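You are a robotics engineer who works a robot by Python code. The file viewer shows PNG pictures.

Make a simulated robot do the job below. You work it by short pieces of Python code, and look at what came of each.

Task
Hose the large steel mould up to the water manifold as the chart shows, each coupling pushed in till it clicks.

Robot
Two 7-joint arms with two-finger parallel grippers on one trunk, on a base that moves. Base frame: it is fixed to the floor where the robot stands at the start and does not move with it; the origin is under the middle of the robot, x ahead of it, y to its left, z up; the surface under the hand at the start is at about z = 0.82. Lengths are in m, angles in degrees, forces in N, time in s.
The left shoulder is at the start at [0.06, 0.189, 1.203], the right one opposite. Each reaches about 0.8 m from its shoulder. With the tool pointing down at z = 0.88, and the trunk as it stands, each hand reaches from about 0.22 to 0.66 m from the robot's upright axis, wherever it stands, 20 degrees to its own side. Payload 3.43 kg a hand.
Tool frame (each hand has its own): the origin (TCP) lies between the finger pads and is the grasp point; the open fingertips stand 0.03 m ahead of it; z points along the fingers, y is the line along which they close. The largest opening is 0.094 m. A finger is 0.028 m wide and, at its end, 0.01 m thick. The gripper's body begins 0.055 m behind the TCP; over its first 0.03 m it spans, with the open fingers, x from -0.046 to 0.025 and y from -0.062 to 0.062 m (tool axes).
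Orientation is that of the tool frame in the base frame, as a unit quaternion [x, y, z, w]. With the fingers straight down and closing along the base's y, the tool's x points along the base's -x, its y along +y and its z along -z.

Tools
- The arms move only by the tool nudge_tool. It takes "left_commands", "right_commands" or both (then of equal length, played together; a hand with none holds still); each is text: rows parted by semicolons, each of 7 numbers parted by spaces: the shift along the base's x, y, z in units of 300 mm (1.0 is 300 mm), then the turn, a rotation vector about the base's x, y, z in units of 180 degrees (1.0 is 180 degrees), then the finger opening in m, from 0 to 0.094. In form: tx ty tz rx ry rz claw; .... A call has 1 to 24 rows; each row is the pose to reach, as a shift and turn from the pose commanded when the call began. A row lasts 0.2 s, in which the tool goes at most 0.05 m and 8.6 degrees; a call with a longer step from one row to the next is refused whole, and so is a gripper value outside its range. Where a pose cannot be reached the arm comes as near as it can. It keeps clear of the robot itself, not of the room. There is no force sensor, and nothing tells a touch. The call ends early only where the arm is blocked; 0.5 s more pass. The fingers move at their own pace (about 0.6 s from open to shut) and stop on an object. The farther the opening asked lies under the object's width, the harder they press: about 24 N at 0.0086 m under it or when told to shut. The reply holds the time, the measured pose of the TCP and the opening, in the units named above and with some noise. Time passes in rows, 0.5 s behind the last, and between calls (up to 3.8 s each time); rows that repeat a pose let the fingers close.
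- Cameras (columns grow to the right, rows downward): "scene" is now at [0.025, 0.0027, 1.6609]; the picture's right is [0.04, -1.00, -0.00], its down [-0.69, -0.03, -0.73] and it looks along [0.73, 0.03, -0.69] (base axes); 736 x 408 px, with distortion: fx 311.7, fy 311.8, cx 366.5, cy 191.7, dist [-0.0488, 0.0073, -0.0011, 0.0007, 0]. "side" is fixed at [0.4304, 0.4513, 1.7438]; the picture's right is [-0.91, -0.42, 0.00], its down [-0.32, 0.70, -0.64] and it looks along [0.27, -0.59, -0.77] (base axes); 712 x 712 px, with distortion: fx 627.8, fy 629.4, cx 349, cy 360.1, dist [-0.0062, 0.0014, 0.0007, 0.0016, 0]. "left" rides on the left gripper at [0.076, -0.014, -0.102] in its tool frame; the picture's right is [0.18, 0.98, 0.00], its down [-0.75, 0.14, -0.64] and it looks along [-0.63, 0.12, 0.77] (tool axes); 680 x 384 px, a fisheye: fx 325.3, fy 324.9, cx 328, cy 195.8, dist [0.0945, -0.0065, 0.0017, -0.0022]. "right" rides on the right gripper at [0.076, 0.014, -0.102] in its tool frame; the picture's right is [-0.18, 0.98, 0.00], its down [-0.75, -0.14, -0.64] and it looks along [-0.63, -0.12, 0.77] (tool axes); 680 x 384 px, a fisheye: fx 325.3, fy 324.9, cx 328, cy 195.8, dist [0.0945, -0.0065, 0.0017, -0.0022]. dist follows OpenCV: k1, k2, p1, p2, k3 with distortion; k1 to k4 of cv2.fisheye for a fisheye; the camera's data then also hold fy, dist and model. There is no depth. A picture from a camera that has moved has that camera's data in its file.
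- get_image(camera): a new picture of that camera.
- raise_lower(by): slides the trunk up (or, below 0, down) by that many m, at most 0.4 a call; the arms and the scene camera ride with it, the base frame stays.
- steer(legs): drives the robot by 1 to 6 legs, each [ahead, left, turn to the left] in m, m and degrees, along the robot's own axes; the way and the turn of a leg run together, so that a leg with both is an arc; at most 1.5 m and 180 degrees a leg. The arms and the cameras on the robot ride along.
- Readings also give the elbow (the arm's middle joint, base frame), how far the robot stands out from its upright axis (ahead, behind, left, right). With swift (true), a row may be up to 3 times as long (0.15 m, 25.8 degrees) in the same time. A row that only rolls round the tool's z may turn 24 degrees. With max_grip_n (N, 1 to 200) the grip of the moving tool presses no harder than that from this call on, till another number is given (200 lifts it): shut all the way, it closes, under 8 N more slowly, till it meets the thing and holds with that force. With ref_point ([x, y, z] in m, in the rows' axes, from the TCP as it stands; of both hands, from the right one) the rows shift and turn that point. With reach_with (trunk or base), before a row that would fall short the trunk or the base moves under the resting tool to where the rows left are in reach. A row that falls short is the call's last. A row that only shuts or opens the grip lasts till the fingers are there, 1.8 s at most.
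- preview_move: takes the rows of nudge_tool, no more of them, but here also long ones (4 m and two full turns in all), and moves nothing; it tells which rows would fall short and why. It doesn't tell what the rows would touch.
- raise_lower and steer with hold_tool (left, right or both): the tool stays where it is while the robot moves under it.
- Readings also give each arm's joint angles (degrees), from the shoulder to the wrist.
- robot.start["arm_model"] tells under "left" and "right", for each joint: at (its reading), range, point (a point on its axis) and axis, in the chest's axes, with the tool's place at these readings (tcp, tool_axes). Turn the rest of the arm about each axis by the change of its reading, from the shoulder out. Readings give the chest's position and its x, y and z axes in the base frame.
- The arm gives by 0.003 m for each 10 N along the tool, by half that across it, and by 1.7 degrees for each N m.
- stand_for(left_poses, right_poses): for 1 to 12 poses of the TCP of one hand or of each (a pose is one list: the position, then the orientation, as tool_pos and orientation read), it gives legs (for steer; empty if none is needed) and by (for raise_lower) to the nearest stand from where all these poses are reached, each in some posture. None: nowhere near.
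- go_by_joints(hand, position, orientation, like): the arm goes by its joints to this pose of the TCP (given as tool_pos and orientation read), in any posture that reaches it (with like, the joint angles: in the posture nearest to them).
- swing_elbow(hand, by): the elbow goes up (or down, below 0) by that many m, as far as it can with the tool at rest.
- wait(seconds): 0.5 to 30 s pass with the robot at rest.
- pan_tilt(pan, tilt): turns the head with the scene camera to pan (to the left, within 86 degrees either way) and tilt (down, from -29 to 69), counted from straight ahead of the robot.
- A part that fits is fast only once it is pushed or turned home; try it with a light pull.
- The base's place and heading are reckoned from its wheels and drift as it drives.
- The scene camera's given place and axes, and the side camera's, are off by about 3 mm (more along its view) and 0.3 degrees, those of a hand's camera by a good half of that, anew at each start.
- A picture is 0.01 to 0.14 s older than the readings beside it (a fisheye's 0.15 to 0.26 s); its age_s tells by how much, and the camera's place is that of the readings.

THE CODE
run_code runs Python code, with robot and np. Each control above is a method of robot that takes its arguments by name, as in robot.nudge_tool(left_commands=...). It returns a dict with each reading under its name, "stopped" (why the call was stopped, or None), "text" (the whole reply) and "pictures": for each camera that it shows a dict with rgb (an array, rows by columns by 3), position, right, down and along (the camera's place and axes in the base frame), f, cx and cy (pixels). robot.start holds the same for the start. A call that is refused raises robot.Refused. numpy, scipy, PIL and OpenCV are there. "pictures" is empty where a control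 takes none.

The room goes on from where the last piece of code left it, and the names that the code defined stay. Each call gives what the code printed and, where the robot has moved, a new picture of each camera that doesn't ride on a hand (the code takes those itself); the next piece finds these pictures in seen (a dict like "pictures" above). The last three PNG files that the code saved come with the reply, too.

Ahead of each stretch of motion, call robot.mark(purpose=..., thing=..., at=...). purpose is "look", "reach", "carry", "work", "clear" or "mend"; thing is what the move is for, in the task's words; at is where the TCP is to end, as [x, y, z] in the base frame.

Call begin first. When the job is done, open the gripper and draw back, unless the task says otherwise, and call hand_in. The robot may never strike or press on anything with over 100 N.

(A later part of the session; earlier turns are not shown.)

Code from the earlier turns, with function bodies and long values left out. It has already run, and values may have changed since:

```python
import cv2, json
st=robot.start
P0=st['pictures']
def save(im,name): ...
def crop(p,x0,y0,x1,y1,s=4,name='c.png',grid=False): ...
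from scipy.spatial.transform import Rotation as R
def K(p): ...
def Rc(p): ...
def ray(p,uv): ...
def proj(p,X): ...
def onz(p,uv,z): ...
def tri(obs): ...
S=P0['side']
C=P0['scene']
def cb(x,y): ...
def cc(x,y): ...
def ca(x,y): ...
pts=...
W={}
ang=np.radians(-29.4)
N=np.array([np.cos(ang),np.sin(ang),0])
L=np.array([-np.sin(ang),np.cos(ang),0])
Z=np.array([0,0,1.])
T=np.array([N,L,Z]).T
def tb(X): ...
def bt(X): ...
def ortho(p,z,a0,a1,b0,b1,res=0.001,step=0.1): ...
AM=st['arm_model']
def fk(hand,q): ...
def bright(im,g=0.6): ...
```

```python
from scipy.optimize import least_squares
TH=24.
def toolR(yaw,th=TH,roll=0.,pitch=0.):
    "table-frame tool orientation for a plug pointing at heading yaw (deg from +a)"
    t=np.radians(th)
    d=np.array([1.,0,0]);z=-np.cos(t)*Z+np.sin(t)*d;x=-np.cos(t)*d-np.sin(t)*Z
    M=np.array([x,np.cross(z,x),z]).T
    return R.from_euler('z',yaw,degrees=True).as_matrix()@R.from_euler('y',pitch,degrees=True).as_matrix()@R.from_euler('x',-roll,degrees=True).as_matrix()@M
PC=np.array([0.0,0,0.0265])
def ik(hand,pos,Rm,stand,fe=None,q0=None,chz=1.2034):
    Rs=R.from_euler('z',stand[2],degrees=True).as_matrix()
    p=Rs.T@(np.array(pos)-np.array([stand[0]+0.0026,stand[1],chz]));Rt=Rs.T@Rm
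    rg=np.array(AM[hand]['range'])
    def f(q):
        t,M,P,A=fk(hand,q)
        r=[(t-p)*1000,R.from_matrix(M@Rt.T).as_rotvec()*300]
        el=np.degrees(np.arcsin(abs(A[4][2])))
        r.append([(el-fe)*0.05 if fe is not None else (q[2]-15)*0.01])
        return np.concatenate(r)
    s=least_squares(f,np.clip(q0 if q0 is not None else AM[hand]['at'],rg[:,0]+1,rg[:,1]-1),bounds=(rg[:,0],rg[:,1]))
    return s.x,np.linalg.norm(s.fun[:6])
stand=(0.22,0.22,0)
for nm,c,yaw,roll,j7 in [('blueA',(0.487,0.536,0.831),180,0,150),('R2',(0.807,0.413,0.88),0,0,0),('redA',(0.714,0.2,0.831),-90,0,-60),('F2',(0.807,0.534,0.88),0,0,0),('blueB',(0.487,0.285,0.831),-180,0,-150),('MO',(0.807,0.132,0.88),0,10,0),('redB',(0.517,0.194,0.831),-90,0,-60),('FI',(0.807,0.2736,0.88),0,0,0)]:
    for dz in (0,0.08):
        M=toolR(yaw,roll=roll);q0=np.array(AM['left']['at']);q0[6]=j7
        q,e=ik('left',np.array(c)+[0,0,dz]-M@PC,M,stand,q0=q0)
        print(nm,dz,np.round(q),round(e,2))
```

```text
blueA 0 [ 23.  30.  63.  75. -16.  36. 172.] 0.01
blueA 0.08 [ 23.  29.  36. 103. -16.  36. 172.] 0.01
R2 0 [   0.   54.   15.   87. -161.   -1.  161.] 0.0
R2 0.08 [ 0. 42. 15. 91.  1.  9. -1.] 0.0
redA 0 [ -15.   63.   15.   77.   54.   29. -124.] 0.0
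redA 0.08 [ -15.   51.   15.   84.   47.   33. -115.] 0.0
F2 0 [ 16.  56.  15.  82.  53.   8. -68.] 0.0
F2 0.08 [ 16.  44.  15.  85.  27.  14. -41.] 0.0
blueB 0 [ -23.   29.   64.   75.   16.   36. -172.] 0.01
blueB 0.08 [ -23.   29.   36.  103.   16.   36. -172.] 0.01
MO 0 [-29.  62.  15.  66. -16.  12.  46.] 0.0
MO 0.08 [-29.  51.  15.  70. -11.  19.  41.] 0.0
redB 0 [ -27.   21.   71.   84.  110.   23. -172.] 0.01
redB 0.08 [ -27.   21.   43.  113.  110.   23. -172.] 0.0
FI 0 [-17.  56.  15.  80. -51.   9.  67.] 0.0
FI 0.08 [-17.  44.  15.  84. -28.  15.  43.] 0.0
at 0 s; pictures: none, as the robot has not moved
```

```python
TH=20.
PC=np.array([0.0,0,0.0256])
for stand in [(0.18,0.22,0),(0.22,0.22,0),(0.25,0.22,0)]:
  print(stand)
  for nm,c,yaw,roll,j7,fes in [('blueA',(0.487,0.536,0.831),180,0,150,(60,70,80)),('R2',(0.807,0.413,0.88),0,0,0,(50,)),('F2',(0.807,0.534,0.88),0,0,0,(50,)),('MO',(0.807,0.132,0.88),0,8,0,(50,)),('redB',(0.517,0.194,0.831),-90,0,-60,(70,80))]:
    for fe in fes:
        M=toolR(yaw,th=TH,roll=roll);q0=np.array(AM['left']['at']);q0[6]=j7
        q,e=ik('left',np.array(c)-M@PC,M,stand,fe=fe,q0=q0)
        print(' ',nm,fe,np.round(q),round(e,2))
```

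```text
(0.18, 0.22, 0)
  blueA 60 [ 21.  18.  94.  39. -10.  49. 166.] 0.0
  blueA 70 [ 21.  27.  71.  62. -11.  39. 169.] 0.0
  blueA 80 [ 21.  39.  46.  83. -14.  31. 172.] 0.0
  R2 50 [ 0. 52. 32. 55.  0. 20. -1.] 0.0
  F2 50 [ 14.  62.  15.  63.  13.  21. -26.] 0.0
  MO 50 [-27.  83. -12.  60.  -5.  28.  32.] 0.01
  redB 70 [ -26.   13.   90.   57.   60.   21. -120.] 0.0
  redB 80 [ -26.   26.   66.   79.   87.   18. -150.] 0.0
(0.22, 0.22, 0)
  blueA 60 [ 24.  11.  95.  51. -12.  42. 166.] 0.0
  blueA 70 [ 24.  14.  88.  58. -13.  39. 167.] 0.0
  blueA 80 [ 24.  27.  64.  79. -17.  29. 172.] 0.0
  R2 50 [ 0. 36. 60. 44.  0. 20. -1.] 0.0
  F2 50 [ 16.  42.  50.  48.  14.  21. -28.] 0.0
  MO 50 [-29.  71.  -2.  71.  -9.  19.  38.] 0.0
  redB 70 [ -30.    6.   95.   63.   73.   18. -130.] 0.0
  redB 80 [ -30.   14.   82.   74.   91.   17. -149.] 0.0
(0.25, 0.22, 0)
  blueA 60 [ 26.   7.  95.  60. -15.  37. 167.] 0.01
  blueA 70 [ 26.   7.  95.  60. -15.  37. 167.] 0.0
  blueA 80 [ 26.  18.  77.  75. -18.  29. 171.] 0.0
  R2 50 [ 0. 26. 76. 39.  0. 20. -1.] 0.0
  F2 50 [ 17.  32.  67.  42.  15.  21. -30.] 0.0
  MO 50 [-31.  51.  35.  54. -11.  19.  42.] 0.0
  redB 70 [ -34.    3.   95.   71.   90.   17. -145.] 0.01
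  redB 80 [ -34.    5.   92.   73.   95.   17. -150.] 0.0
at 0 s; pictures: none, as the robot has not moved
```

```python
def arc(dx,dy,turn):
    h=np.radians(turn)/2; s=np.sinc(h/np.pi)
    c,sn=np.cos(-h),np.sin(-h)
    return [float((c*dx-sn*dy)/s),float((sn*dx+c*dy)/s),float(turn)]
g=bt([0.21,0.22,0])
leg=arc(g[0],g[1],-29.3);print(leg)
robot.mark(purpose='reach',thing='blue hose coupling',at=[float(v) for v in bt([0.487,0.536,0.855])])
r=robot.steer(legs=[leg]);print(r['text'])
r=robot.pan_tilt(pan=0,tilt=56);print(r['text'])
last=r
```

```text
[0.2619369013918218, 0.16103262912990368, -29.3]
time_s: 2.5
left_tool_pos: [0.8069, 0.0386, 1.0215]
left_orientation: [0.26, 0.966, 0.002, -0.002]
left_width: 0.0939
left_joint angles: [4.4, 34.5, 9.0, 100.2, -0.1, 36.4, -4.3]
left_elbow: [0.6343, 0.1231, 1.4243]
right_tool_pos: [0.3498, -0.4502, 1.0699]
right_orientation: [0.261, 0.965, 0.0, -0.002]
right_width: 0.094
right_joint angles: [42.9, 18.7, 13.3, 110.3, 0.0, 37.8, -42.9]
right_elbow: [0.2929, -0.2625, 1.4702]
trunk travel left (down, up): [-0.775, 0.215]
robot x, y, heading: [0.2865, 0.0849, -30.2]
stands out: [0.52, 0.26, 0.283, 0.494]
chest position: [0.2895, 0.0852, 1.2019]
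chest axes: [[0.8641, -0.5033, -0.0027], [0.5033, 0.8641, 0.0002], [0.0023, -0.0015, 1.0]]
head pan, tilt: [2.6, 43.4]
time_s: 3.6
left_tool_pos: [0.806, 0.0391, 1.0213]
left_orientation: [0.261, 0.965, 0.001, 0.0]
left_width: 0.0939
left_joint angles: [4.4, 34.4, 9.0, 100.3, -0.1, 36.4, -4.3]
left_elbow: [0.6357, 0.1236, 1.4264]
right_tool_pos: [0.3469, -0.4494, 1.0711]
right_orientation: [0.261, 0.965, 0.001, -0.001]
right_width: 0.094
right_joint angles: [43.0, 18.6, 13.3, 110.4, 0.0, 37.7, -43.0]
right_elbow: [0.2911, -0.2649, 1.4735]
trunk travel left (down, up): [-0.775, 0.215]
robot x, y, heading: [0.2864, 0.085, -30.2]
stands out: [0.518, 0.26, 0.282, 0.495]
chest position: [0.2879, 0.0855, 1.2021]
chest axes: [[0.8641, -0.5033, -0.0016], [0.5033, 0.8641, 0.0006], [0.0011, -0.0013, 1.0]]
head pan, tilt: [-0.1, 56.1]
at 4 s; pictures: scene, side
```

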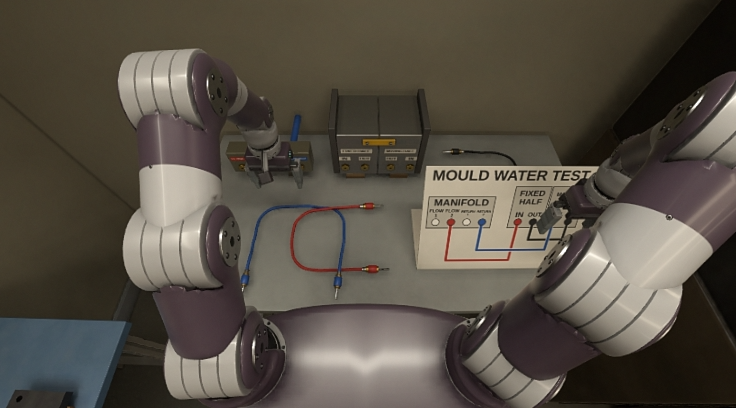

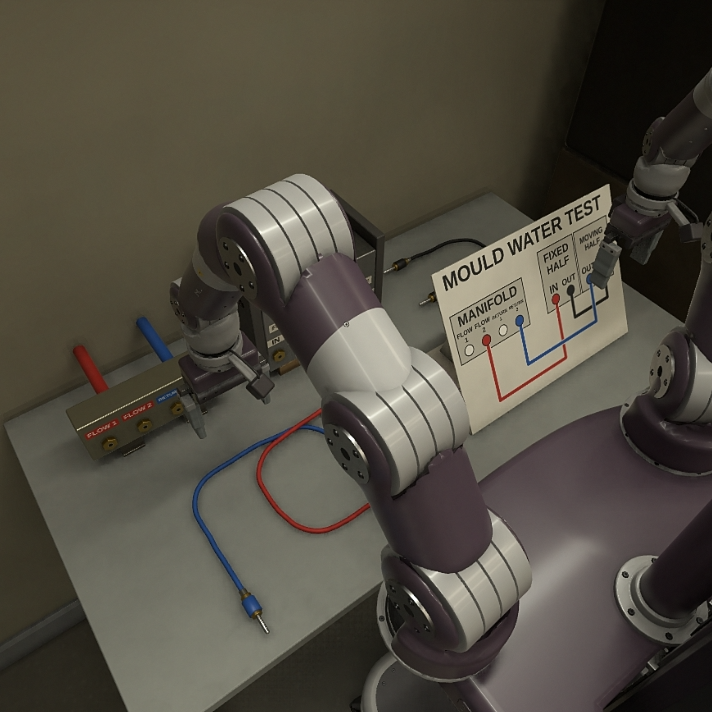

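```python
def img(cam):
    r=robot.get_image(camera=cam); p=r['pictures'][cam]
    p=dict(p); p['reading']={k:v for k,v in r.items() if k not in('pictures','text')}
    return p
H0=img('left');C1=seen['scene'];S1=seen['side']
print(H0['reading'])
crop(H0,0,0,680,384,2,'a.png')
def overlay(p,Xs,x0,y0,x1,y1,s,name,g=0.75):
    c=cv2.resize(np.ascontiguousarray(bright(p['rgb'],g)[y0:y1,x0:x1]),None,fx=s,fy=s,interpolation=cv2.INTER_CUBIC)
    for X in Xs:
        u=(proj(p,X)-[x0,y0]+.5)*s-.5
        cv2.drawMarker(c,(int(round(u[0])),int(round(u[1]))),(0,255,0),cv2.MARKER_CROSS,9,1)
    save(c,name)
overlay(C1,list(W.values()),220,80,560,320,4,'b.png')
```

```text
{'stopped': None, 'taken': ''}
at 4 s; pictures: a.png, b.png
```

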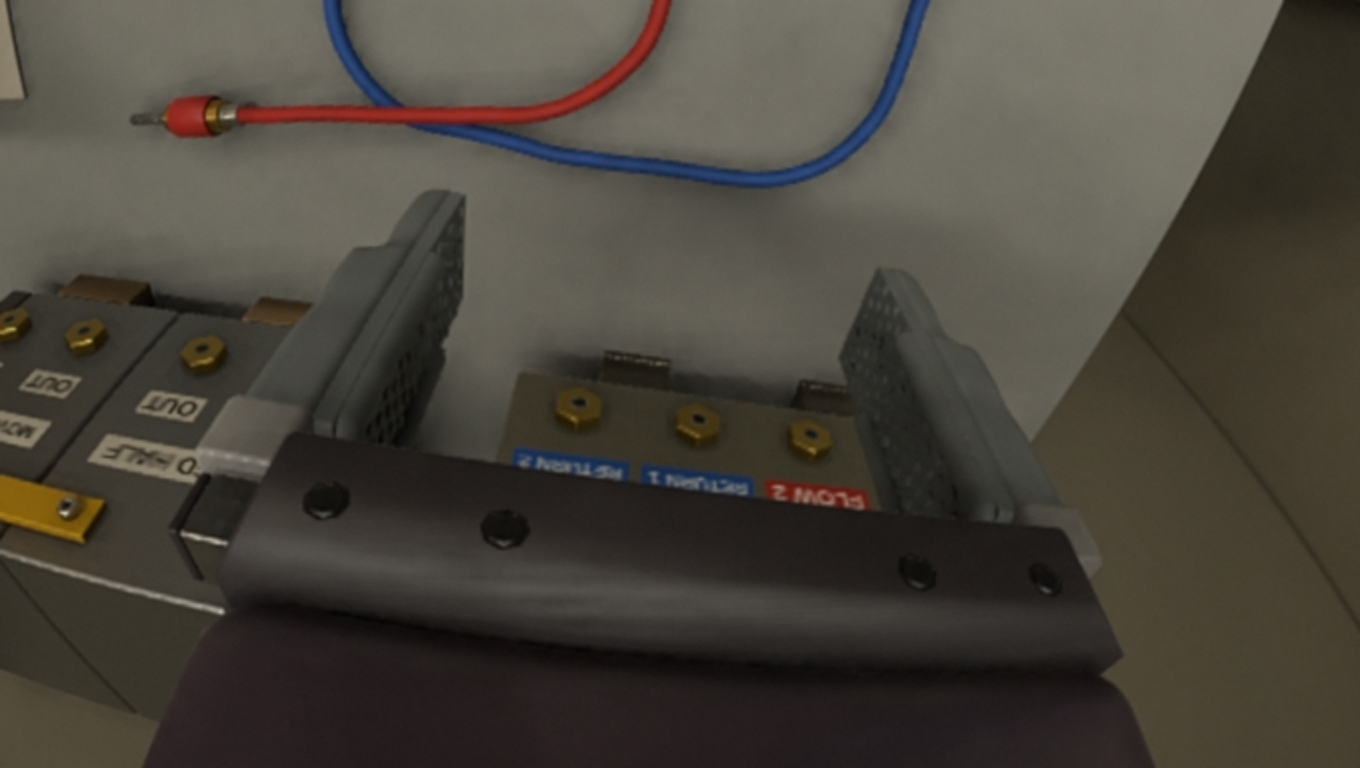

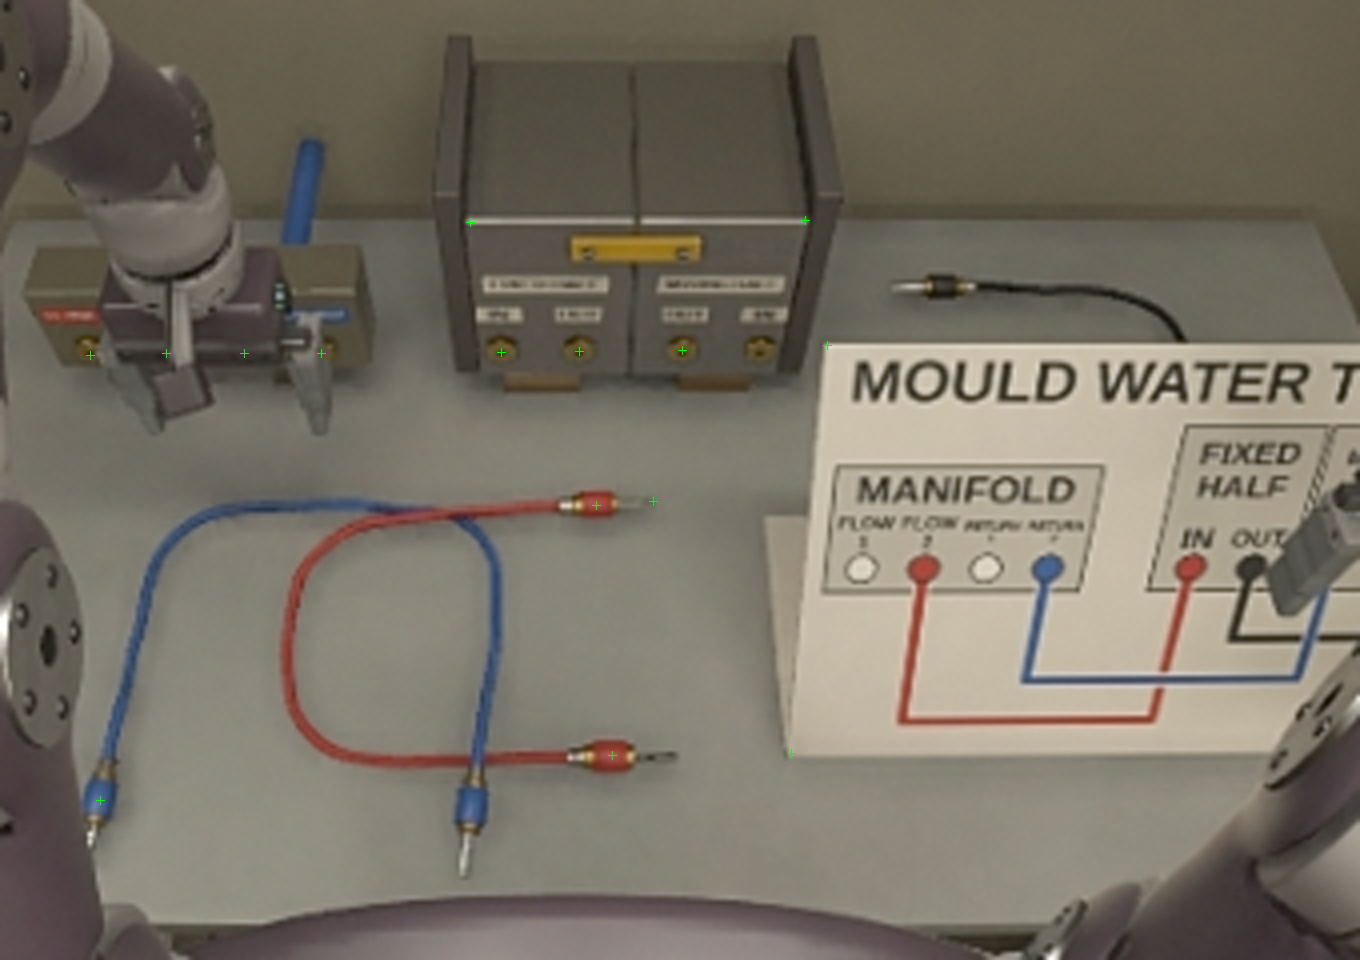

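```python
W['MI']=bt([0.8245,0.0725,0.879])
overlay(H0,[W[k] for k in ('F2','R1','R2')],265,175,430,245,8,'a.png')
overlay(H0,[W[k] for k in ('FO','MO','MI')],0,135,130,200,10,'b.png')
overlay(H0,[W[k] for k in ('redA','redAtip')],55,35,135,85,14,'c.png')
print({k:v for k,v in H0.items() if k!='rgb'})
```

```text
{'position': array([0.7341, 0.0671, 1.1245]), 'right': array([0.3349, 0.9423, 0.0015]), 'down': array([ 0.7231, -0.258 ,  0.6407]), 'along': array([ 0.6041, -0.2135, -0.7677]), 'f': 325.3, 'cx': 328.0, 'cy': 195.8, 'fy': 324.9, 'dist': array([ 0.0945, -0.0065,  0.0017, -0.0022]), 'model': 'fisheye', 'age_s': 0.18, 'reading': {'stopped': None, 'taken': ''}}
at 4 s; pictures: a.png, b.png, c.png
```

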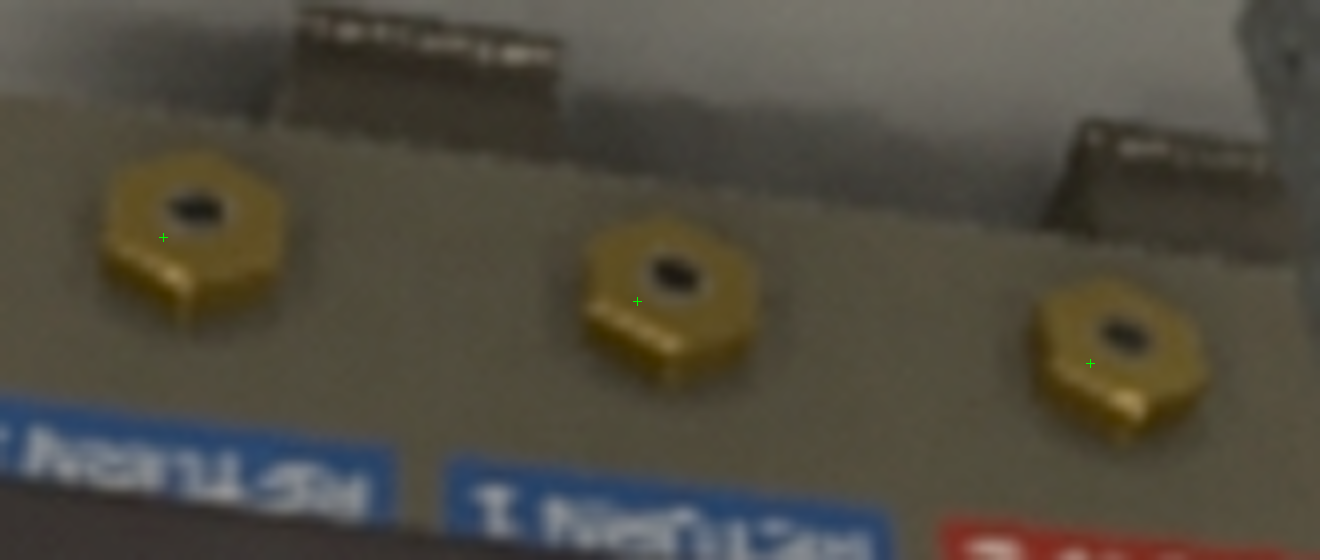

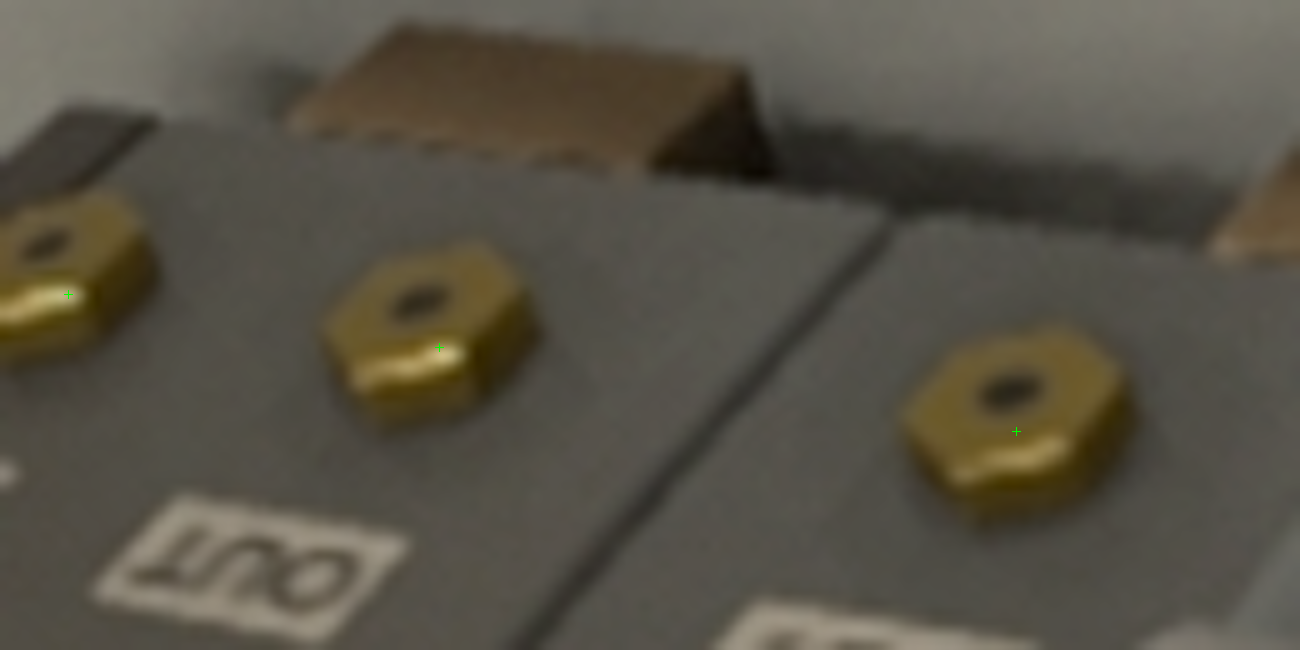

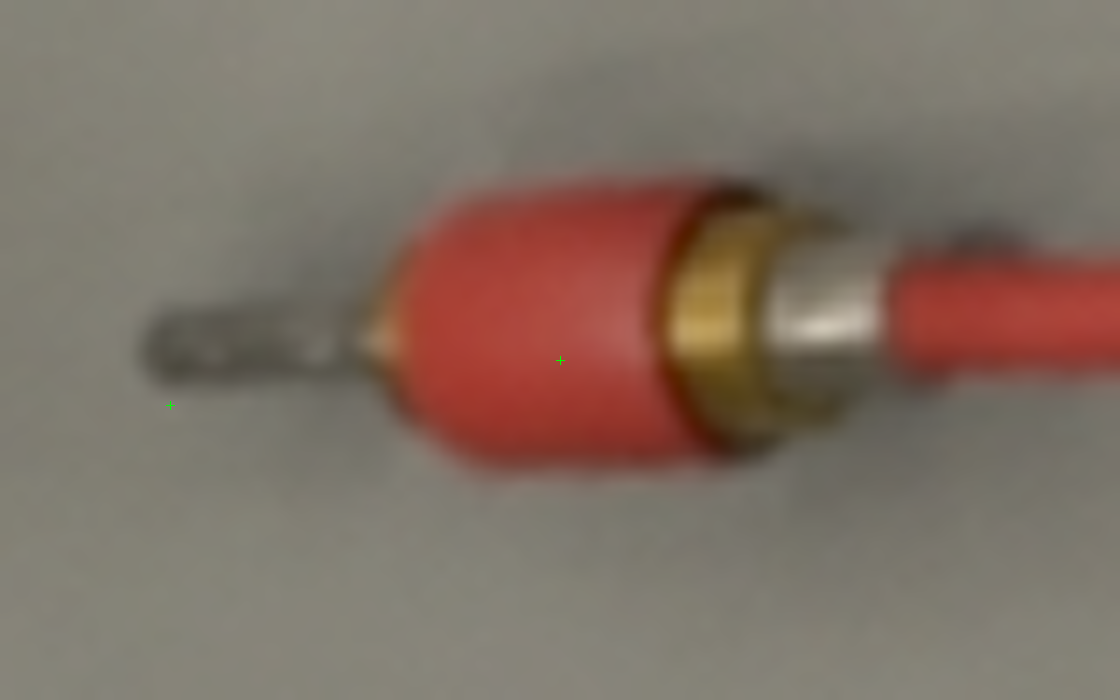

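```python
def pose_of(r,hand):
    return tb(r[hand+'_tool_pos']),T.T@R.from_quat(r[hand+'_orientation']).as_matrix()
CMD={}
def sync(r,hand,par=None,w=None):
    p,M=pose_of(r,hand)
    CMD[hand]=dict(p=p,M=M,par=np.array(par if par is not None else CMD[hand]['par'],float),w=w if w is not None else CMD[hand]['w'])
sync(last,'left',(-0.8,0,0,0),0.094);sync(last,'right',(-0.8,0,0,0),0.094)
def parR(par): return toolR(par[0],par[1],par[2],par[3])
from scipy.interpolate import PchipInterpolator
def plan(hand,wps,vmax=0.04,wmax=8.3,n=None,ease=True):
    "wps: list of (tcp in table frame, (yaw,th,roll,pitch), opening). Smooth path through them."
    c=CMD[hand]
    Y=[np.r_[c['p'],c['par'],c['w']]]+[np.r_[p,par,w] for p,par,w in wps]
    Y=np.array(Y,float)
    cost=[max(np.linalg.norm(b[:3]-a[:3])/vmax,np.linalg.norm(b[3:7]-a[3:7])/wmax,0.3) for a,b in zip(Y[:-1],Y[1:])]
    s=np.r_[0,np.cumsum(cost)]
    ss=np.linspace(0,s[-1],400)
    D=PchipInterpolator(s,Y)(ss)
    E=R.from_matrix(c['M']@parR(c['par']).T).as_rotvec()
    Ms=R.from_rotvec(np.outer(1-ss/s[-1],E))*R.from_matrix(np.array([parR(d[3:7]) for d in D]))
    dc=np.maximum(np.linalg.norm(np.diff(D[:,:3],axis=0),axis=1)/vmax,np.degrees((Ms[1:]*Ms[:-1].inv()).magnitude())/wmax)+1e-9
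    cc_=np.r_[0,np.cumsum(dc)];tot=cc_[-1]
    if ease and tot>1.5 and np.ceil(tot+0.9)<=24:
        k=n or int(np.ceil(tot+0.9));wts=np.ones(k);wts[0]=0.65;wts[-1]=0.45
    else:
        k=n or max(1,int(np.ceil(tot)));wts=np.ones(k)
    u=np.cumsum(wts)/wts.sum()*tot
    sk=np.interp(u,cc_,ss);Dk=PchipInterpolator(s,Y)(sk)
    return [(d[:3],R.from_rotvec((1-x/s[-1])*E).as_matrix()@parR(d[3:7]),float(np.clip(d[7],0,0.094)),d[3:7]) for d,x in zip(Dk,sk)]
def rows(hand,path):
    c=CMD[hand];out=[];prev=np.zeros(3)
    for p,M,w,_ in path:
        d=bt(p-c['p'])/0.3
        rv=bt(R.from_matrix(M@c['M'].T).as_rotvec())/np.pi
        nr=np.linalg.norm(rv)
        if nr>0.5 and rv@prev<0: rv=rv*(nr-2)/nr
        prev=rv
        out.append(' '.join('%.5f'%v for v in np.r_[d,rv,w]))
    return '; '.join(out)
def show(r,hand):
    p,M=pose_of(r,hand);c=CMD[hand]
    print(hand,'t',r['time_s'],'stopped',r['stopped'],'tcp',p,'err mm',np.round((p-c['p'])*1000,1),'rot err',np.round(np.degrees(R.from_matrix(M@c['M'].T).as_rotvec()),2),'w',r[hand+'_width'],'q',r[hand+'_joint angles'],'chest z',r['chest position'][2])
def run(hand,path,**kw):
    global last
    assert len(path)<=24,len(path)
    r=robot.nudge_tool(**{hand+'_commands':rows(hand,path)},**kw);last=r
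    p,M,w,par=path[-1];CMD[hand]=dict(p=np.array(p),M=M,par=np.array(par),w=w)
    show(r,hand)
    if r['stopped']: print(r['text'])
    return r
def prev(hand,path):
    r=robot.preview_move(**{hand+'_commands':rows(hand,path)});print(len(path),r['text']);return r
def tcp_for(c,par,pc=None): return np.array(c)-parR(par)@(PC if pc is None else pc)
par=(180,20,0,0)
gA=tcp_for((0.487,0.536,0.831),par)
path=plan('left',[(gA+[0,0,0.055],par,0.05)])
prev('left',path)
```

```text
23 every row is in reach
at 4 s; pictures: scene, side
```

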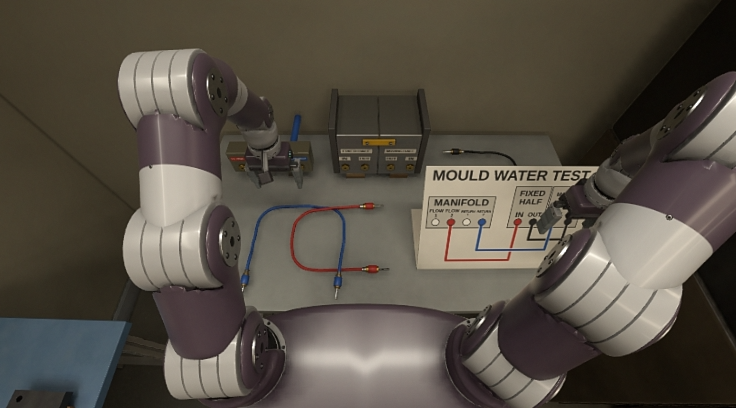

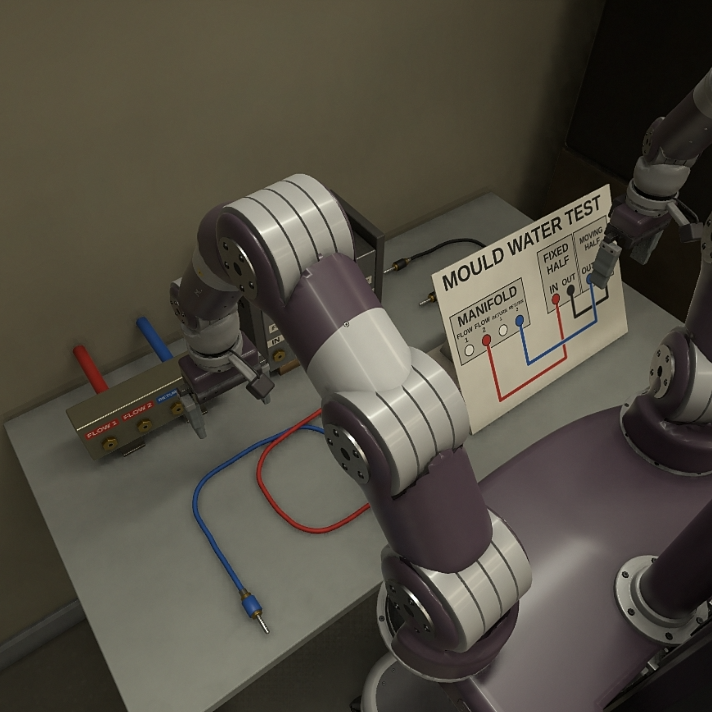

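```python
robot.mark(purpose='reach',thing='blue hose coupling',at=[float(v) for v in bt(gA)])
r=run('left',path)
def himg(hand,n=3):
    ps=[img(hand) for i in range(n)]
    p=dict(ps[-1]);p['rgb']=np.mean([q['rgb'] for q in ps],0).round().astype(np.uint8)
    for k in ('position','right','down','along'): p[k]=np.mean([q[k] for q in ps],0)
    p['spread']=np.ptp([q['position'] for q in ps],axis=0)
    p['last']={k:v for k,v in last.items() if k not in('pictures','text')}
    return p
H1=himg('left');print(H1['spread'],list(r['pictures']))
overlay(H1,[W['blueA']],0,0,680,384,2,'a.png')
```

```text
left t 9.3 stopped None tcp [0.4934 0.5375 0.9118] err mm [-2.4  1.5  1.7] rot err [-0.02 -0.11 -0.25] w 0.0501 q [25.2, 28.6, 41.5, 99.2, -16.3, 29.9, 170.8] chest z 1.2029
[0. 0. 0.] []
at 9 s; pictures: scene, side, a.png
```

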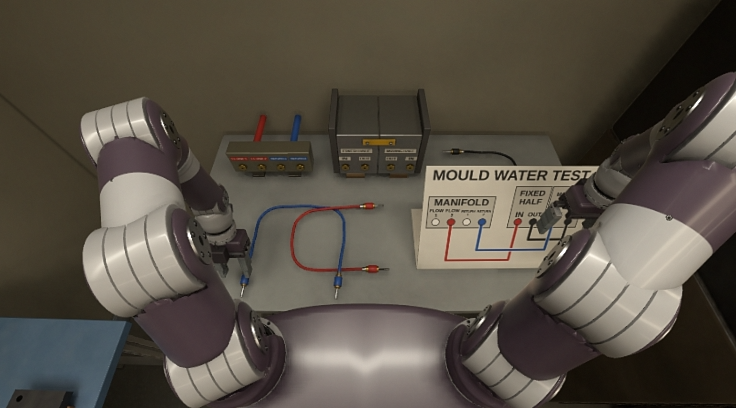

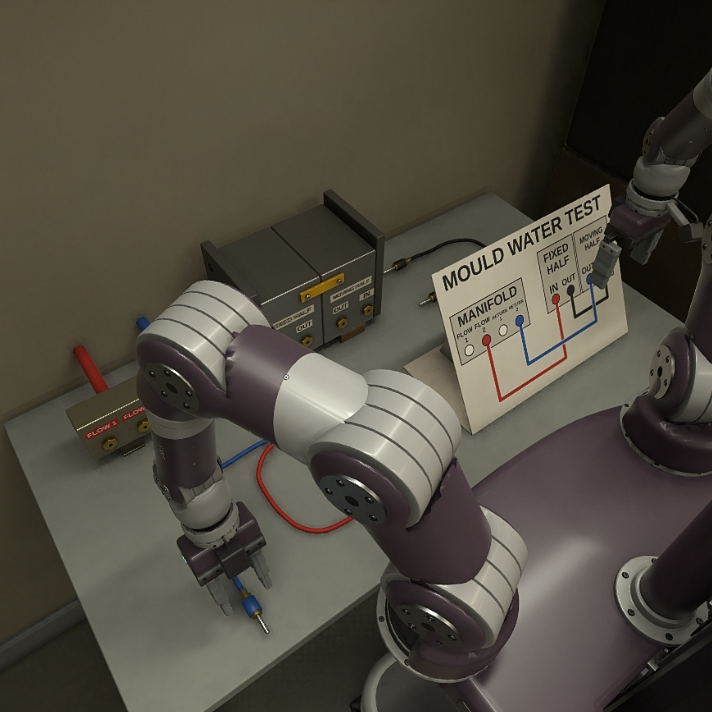

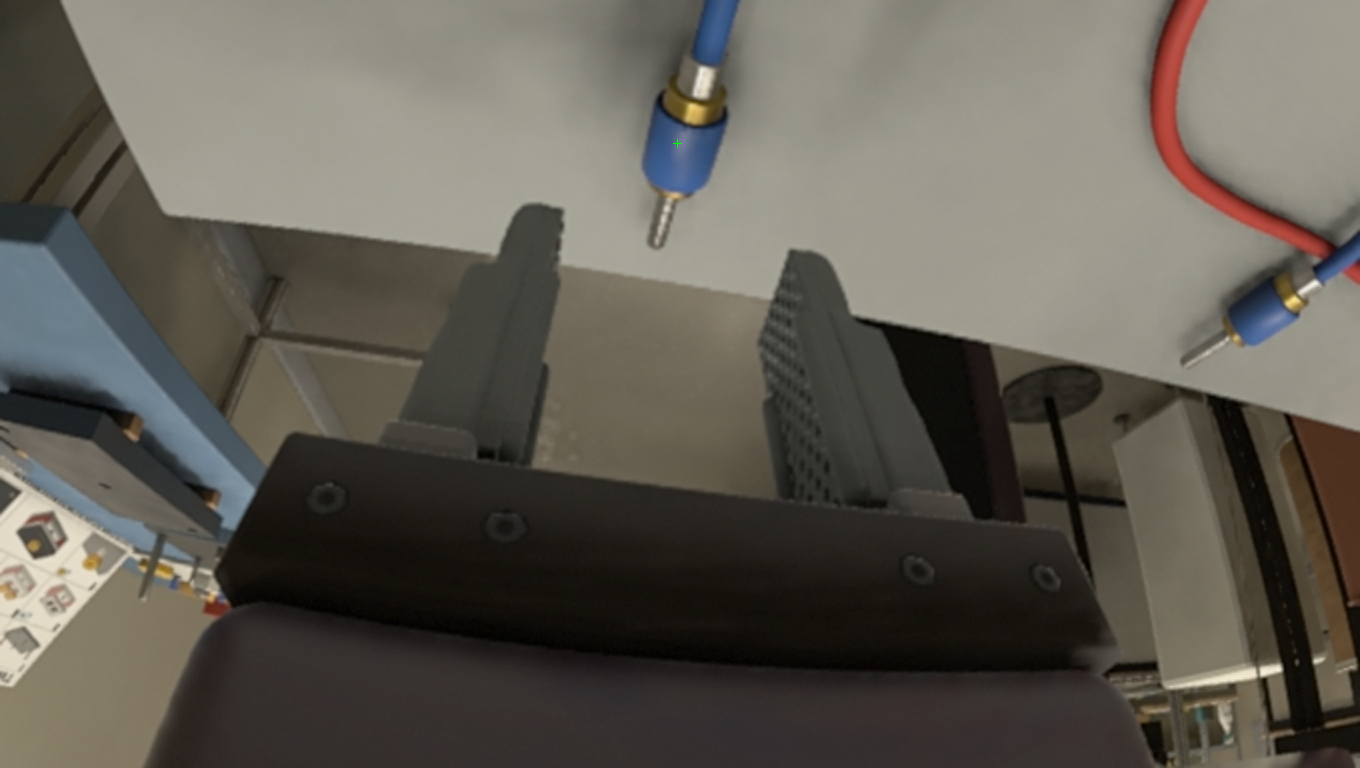

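```python
def zoom(p,cx,cy,hw,hh,s,name,curves=(),pts=(),g=0.8):
    x0,y0=int(cx-hw),int(cy-hh)
    Mx=np.array([[s,0,(-x0+.5)*s-.5],[0,s,(-y0+.5)*s-.5]],float)
    c=cv2.warpAffine(bright(p['rgb'],g),Mx,(2*hw*s,2*hh*s),flags=cv2.INTER_CUBIC)
    f=lambda u:(np.array(u)-[x0,y0]+.5)*s-.5
    for cu in curves:
        for u in f(cu).reshape(-1,2): cv2.circle(c,(int(round(u[0]*4)),int(round(u[1]*4))),5,(0,255,0),-1,cv2.LINE_AA,2)
    for u in pts:
        u=f(u);cv2.drawMarker(c,(int(round(u[0])),int(round(u[1]))),(255,0,255),cv2.MARKER_CROSS,11,1)
    for x in range((x0//10+1)*10,x0+2*hw,10):
        X=int(f([x,0])[0]);cv2.line(c,(X,0),(X,8),(255,255,0),1);cv2.putText(c,str(x),(X-12,20),0,0.4,(255,255,0),1)
    for y in range((y0//10+1)*10,y0+2*hh,10):
        Y=int(f([0,y])[1]);cv2.line(c,(0,Y),(8,Y),(255,255,0),1);cv2.putText(c,str(y),(10,Y+4),0,0.4,(255,255,0),1)
    if name: save(c,name)
    return c
DIM=dict(rb=0.011,hb=0.012,rc=0.009,sc=-0.019,rf=0.006,sf=-0.030,rk=0.008,sk=0.016,rp=0.003,st=0.045)
def dirv(yaw,pitch):
    y,p=np.radians([yaw,pitch]);return np.array([np.cos(y)*np.cos(p),np.sin(y)*np.cos(p),np.sin(p)])
def segs(D): return [('fer',D['rf'],D['sf'],D['sc']),('col',D['rc'],D['sc'],-D['hb']),('body',D['rb'],-D['hb'],D['hb']),('nose',D['rk'],D['hb'],D['sk']),('pin',D['rp'],D['sk'],D['st'])]
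def feat(cam,c,d,D,spec):
    "3D points of outline features; spec rows: (segment, kind, t). base frame"
    v=cam-c;vp=v-d*(v@d);dist=np.linalg.norm(vp);e1=vp/dist;e2=np.cross(d,e1)
    sg=segs(D);out=[]
    for i,kind,t in spec:
        _,r,s0,s1=sg[i];al=np.arccos(min(r/dist,1))
        if kind=='L': s=s0+(s1-s0)*t;ph=al
        elif kind=='R': s=s0+(s1-s0)*t;ph=-al
        elif kind=='b': s=s0;ph=t
        else: s=s1;ph=t
        out.append(c+d*s+r*(np.cos(ph)*e1+np.sin(ph)*e2))
    return np.array(out)
def visible(cam,X,c,d,D,extra=()):
    vis=np.ones(len(X),bool);ts=np.linspace(0.0006,0.07,160)
    u=cam-X;u/=np.linalg.norm(u,axis=1)[:,None]
    Q=X[:,None,:]+u[:,None,:]*ts[None,:,None]-c
    s=Q@d;rad=np.linalg.norm(Q-s[...,None]*d,axis=2)
    for _,r,s0,s1 in segs(D)+[('hose',0.0045,D['sf']-0.02,D['sf'])]:
        vis&=~((s>s0+1e-4)&(s<s1-1e-4)&(rad<r-2e-4)).any(1)
    return vis
def allspec():
    sp=[]
    for i,n in zip(range(5),(4,3,10,2,12)):
        for t in (np.arange(n)+.5)/n: sp+=[(i,'L',t),(i,'R',t)]
    for i,k,n in [(0,'b',14),(1,'b',20),(2,'b',28),(2,'f',28),(3,'f',20),(4,'f',10)]:
        for t in np.linspace(-np.pi,np.pi,n,endpoint=False): sp.append((i,k,t))
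    return sp
SP=allspec()
def outline(p,c,d,D=None):
    D=D or DIM
    X=feat(p['position'],c,d,D,SP);return proj(p,X[visible(p['position'],X,c,d,D)])
cA=bt([0.487,0.5345,0.831]);dA=bt(dirv(180,0))
zoom(H1,340,72,45,60,9,'a.png',[outline(H1,cA,dA)])
zoom(S,252,608,30,36,14,'b.png',[outline(S,cA,dA)])
```

```text
at 9 s; pictures: a.png, b.png
```

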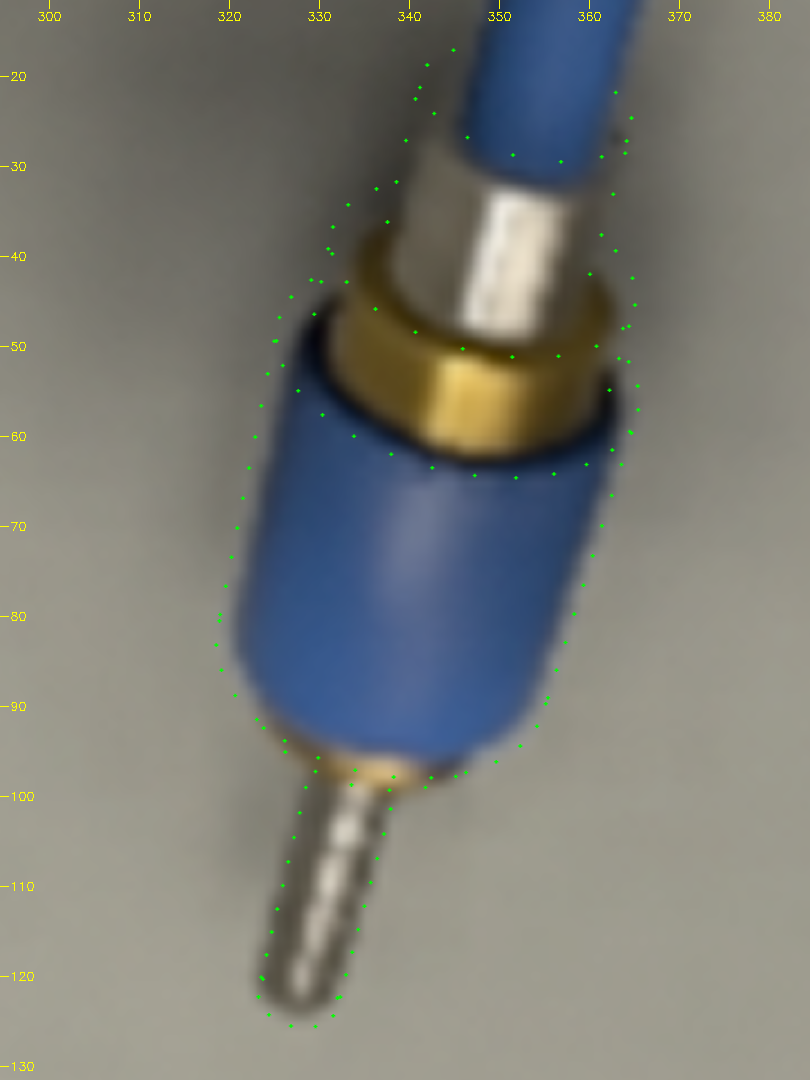

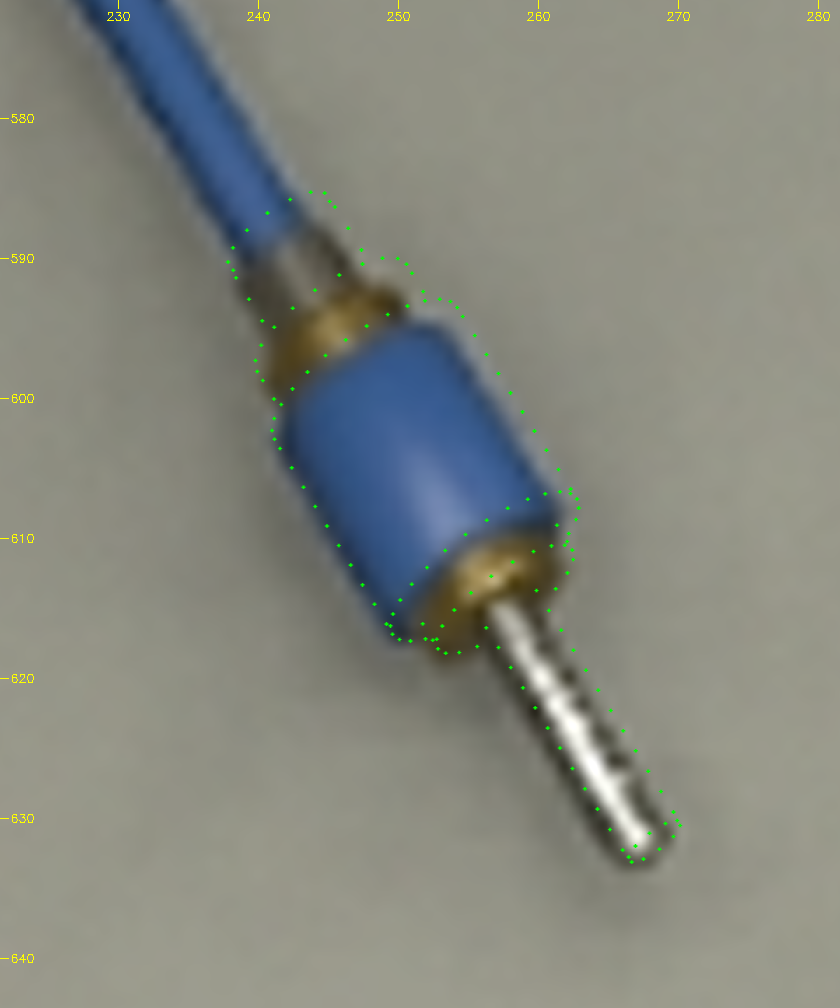

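```python
from scipy.ndimage import map_coordinates,gaussian_filter
def chans(p):
    if '_ch' not in p:
        im=p['rgb'].astype(float);im=np.stack([gaussian_filter(im[...,k],0.5) for k in range(3)],-1)
        p['_ch']=im
    return p['_ch']
def edges(p,c,d,D,spec,rng=2.5,colour='blue',mask=None,thr=4):
    cam=p['position'];X=feat(cam,c,d,D,spec);vis=visible(cam,X,c,d,D)
    U=proj(p,X);U2=proj(p,feat(cam,c,d,D,[(i,k,t+0.02) for i,k,t in spec]))
    tg=U2-U;tg/=np.linalg.norm(tg,axis=1)[:,None]+1e-12;nr=np.c_[tg[:,1],-tg[:,0]]
    im=chans(p);out=[];ts=np.arange(-rng-0.5,rng+0.51,0.1)
    ax=proj(p,np.array([c+d*((x-c)@d) for x in X]))
    for j in range(len(spec)):
        if not vis[j] or (mask is not None and not mask(U[j],X[j],spec[j])): continue
        n=nr[j]*np.sign((U[j]-ax[j])@nr[j]+1e-9)
        v=np.mean([[map_coordinates(im[...,k],(U[j]+o*tg[j]+ts[:,None]*n).T[::-1],order=1,mode='nearest') for k in range(3)] for o in(-0.7,0,0.7)],0)
        i=spec[j][0]
        if i==2 and colour!='black':
            sgl=(v[2]-v[0]) if colour=='blue' else (v[0]-v[1])
            g=sgl[10:]-sgl[:-10];g=-g if spec[j][1]!='b' else np.abs(g)
        elif i==4:
            sgl=v.mean(0);g=sgl[10:]-sgl[:-10]
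        elif i==1:
            sgl=v[0]-v[2];g=np.abs(sgl[10:]-sgl[:-10])
        else: g=np.linalg.norm(v[:,10:]-v[:,:-10],axis=0)/1.7
        g=np.convolve(g,np.ones(7)/7,'same');k=np.argmax(g)
        if g[k]<thr or k<3 or k>len(g)-4: continue
        out.append((spec[j],U[j]+n*ts[k+5],n,min(g[k]/12,1.)))
    return out
def eres(p,c,d,D,E,off=(0,0)):
    U=proj(p,feat(p['position'],c,d,D,[e[0] for e in E]))+off
    return np.array([(u-e[1])@e[2]*e[3] for u,e in zip(U,E)])
DIM.update(rb=0.010,rc=0.008,rf=0.0055,sf=-0.028,sc=-0.018,hb=0.0115,sk=0.0155,st=0.044,rp=0.0028)
keys=['rb','hb','rc','sc','rf','sf','sk','rp','st']
x=np.r_[0.487,0.5345,0.830,180,0,[DIM[k] for k in keys],-0.8,0.5]
def unpack(x):
    D=dict(DIM);D.update(zip(keys,x[5:14]));D['rk']=D['rc'];return bt(x[:3]),bt(dirv(x[3],x[4])),D
for it,rng in enumerate((3,2.5,1.5,1.5)):
    c,d,D=unpack(x)
    S_=dict(S);S_['cx']+=x[14];S_['cy']+=x[15]
    E1=edges(H1,c,d,D,SP,rng);E2=edges(S_,c,d,D,SP,min(rng,1.5))
    def f(x):
        c,d,D=unpack(x)
        return np.r_[eres(H1,c,d,D,E1),eres(S,c,d,D,E2,x[14:16]),x[14:16]/2,(x[4])/2]
    s=least_squares(f,x,loss='soft_l1',f_scale=0.4,x_scale=[1e-3]*3+[1,1]+[1e-3]*9+[1,1]);x=s.x
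    print(x,len(E1),len(E2),np.std(s.fun))
c,d,D=unpack(x)
zoom(H1,340,72,45,60,9,'a.png',[outline(H1,c,d,D)],[e[1] for e in E1])
zoom(S,252,608,30,36,14,'b.png',[outline(S,c,d,D)+x[14:16]],[e[1] for e in E2])
```

```text
[  0.4861   0.5341   0.8291 179.6506  -0.1113   0.0099   0.0123   0.008   -0.0179   0.0054  -0.0277   0.0157   0.0033   0.0446  -1.065    0.0288] 120 128 0.7447246274848768
[  0.4858   0.534    0.8288 179.5169  -0.0621   0.0099   0.0123   0.008   -0.0179   0.0055  -0.0278   0.0158   0.0033   0.0446  -1.1656  -0.0983] 124 124 0.6336120803645788
[  0.4865   0.5341   0.8296 179.4099  -0.2374   0.0099   0.0123   0.008   -0.0178   0.0057  -0.0277   0.016    0.0032   0.0446  -0.8466   0.4532] 117 125 0.43887388154734847
[  0.4869   0.5341   0.8301 179.3926  -0.3659   0.0099   0.0122   0.0079  -0.0178   0.0057  -0.0276   0.0162   0.0032   0.0446  -0.6574   0.744 ] 117 125 0.4181949774137807
at 9 s; pictures: a.png, b.png
```

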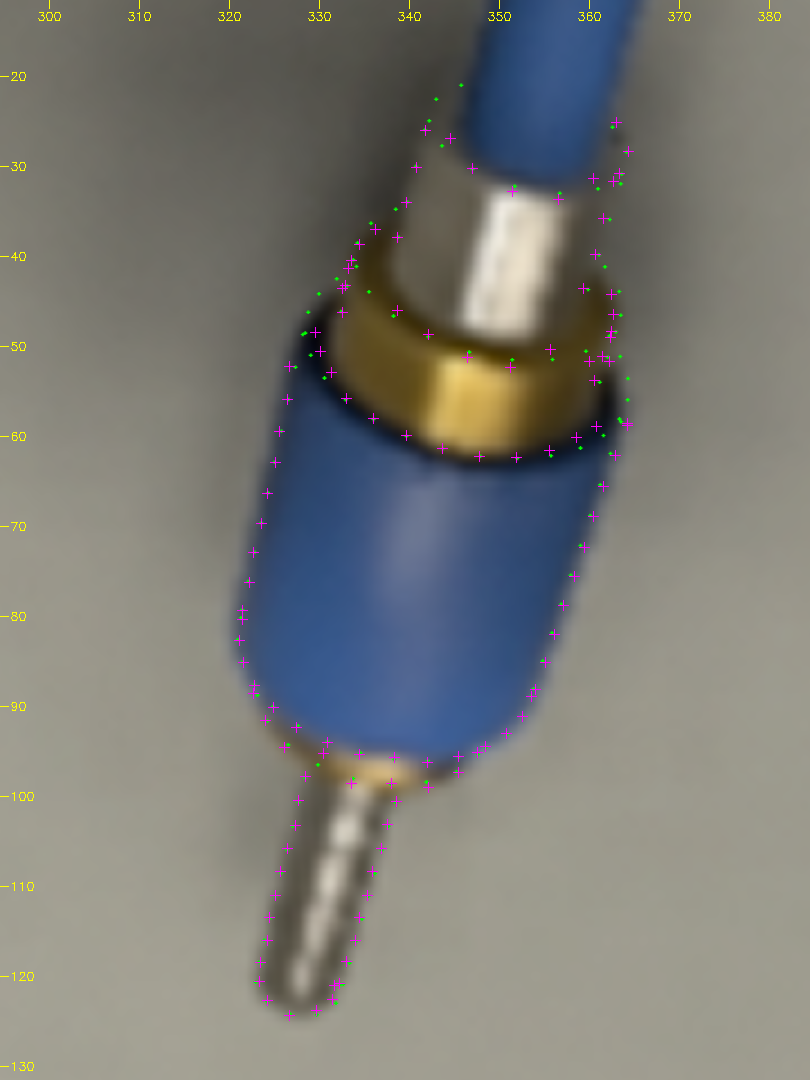

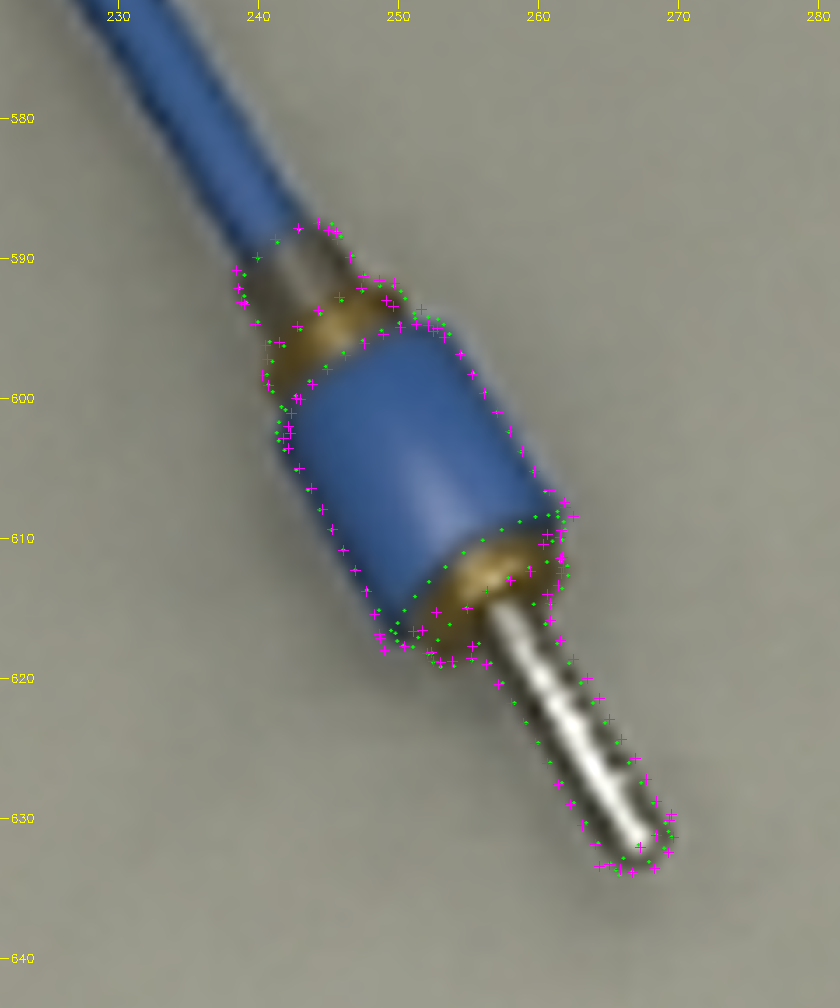

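```python
DIM.update(rb=0.010,hb=0.012,rc=0.008,rk=0.008,sc=-0.018,rf=0.0056,sf=-0.028,sk=0.016,rp=0.0031,st=0.0445)
PC=np.array([-0.001,0,0.0258])
def resync(hand):
    p,M=pose_of(last,hand);CMD[hand]['p']=p
def hold(hand,path,w,n=1):
    p,M,_,par=path[-1] if path else (CMD[hand]['p'],CMD[hand]['M'],0,CMD[hand]['par'])
    return path+[(p,M,w,par)]*n
resync('left')
par=(179.5,20,0,0)
gA=tcp_for((0.4869,0.5343,0.830),par);print(gA)
robot.mark(purpose='reach',thing='blue hose coupling',at=[float(v) for v in bt(gA)])
path=plan('left',[(gA,par,0.042)],vmax=0.02)
path=hold('left',path,0.042);path=hold('left',path,0.0,2)
r=run('left',path)
H2=himg('left')
zoom(H2,335,150,70,70,7,'a.png',[outline(H2,bt([0.4869,0.5343,0.830]),bt(dirv(179.5,0)))]);
```

```text
[0.4967 0.5342 0.8539]
left t 11.4 stopped None tcp [0.4968 0.5342 0.8543] err mm [ 0.2 -0.   0.4] rot err [-0.09  0.01  0.01] w 0.0197 q [24.5, 33.4, 53.1, 84.8, -17.1, 28.1, 172.3] chest z 1.2028
at 11 s; pictures: scene, side, a.png
```

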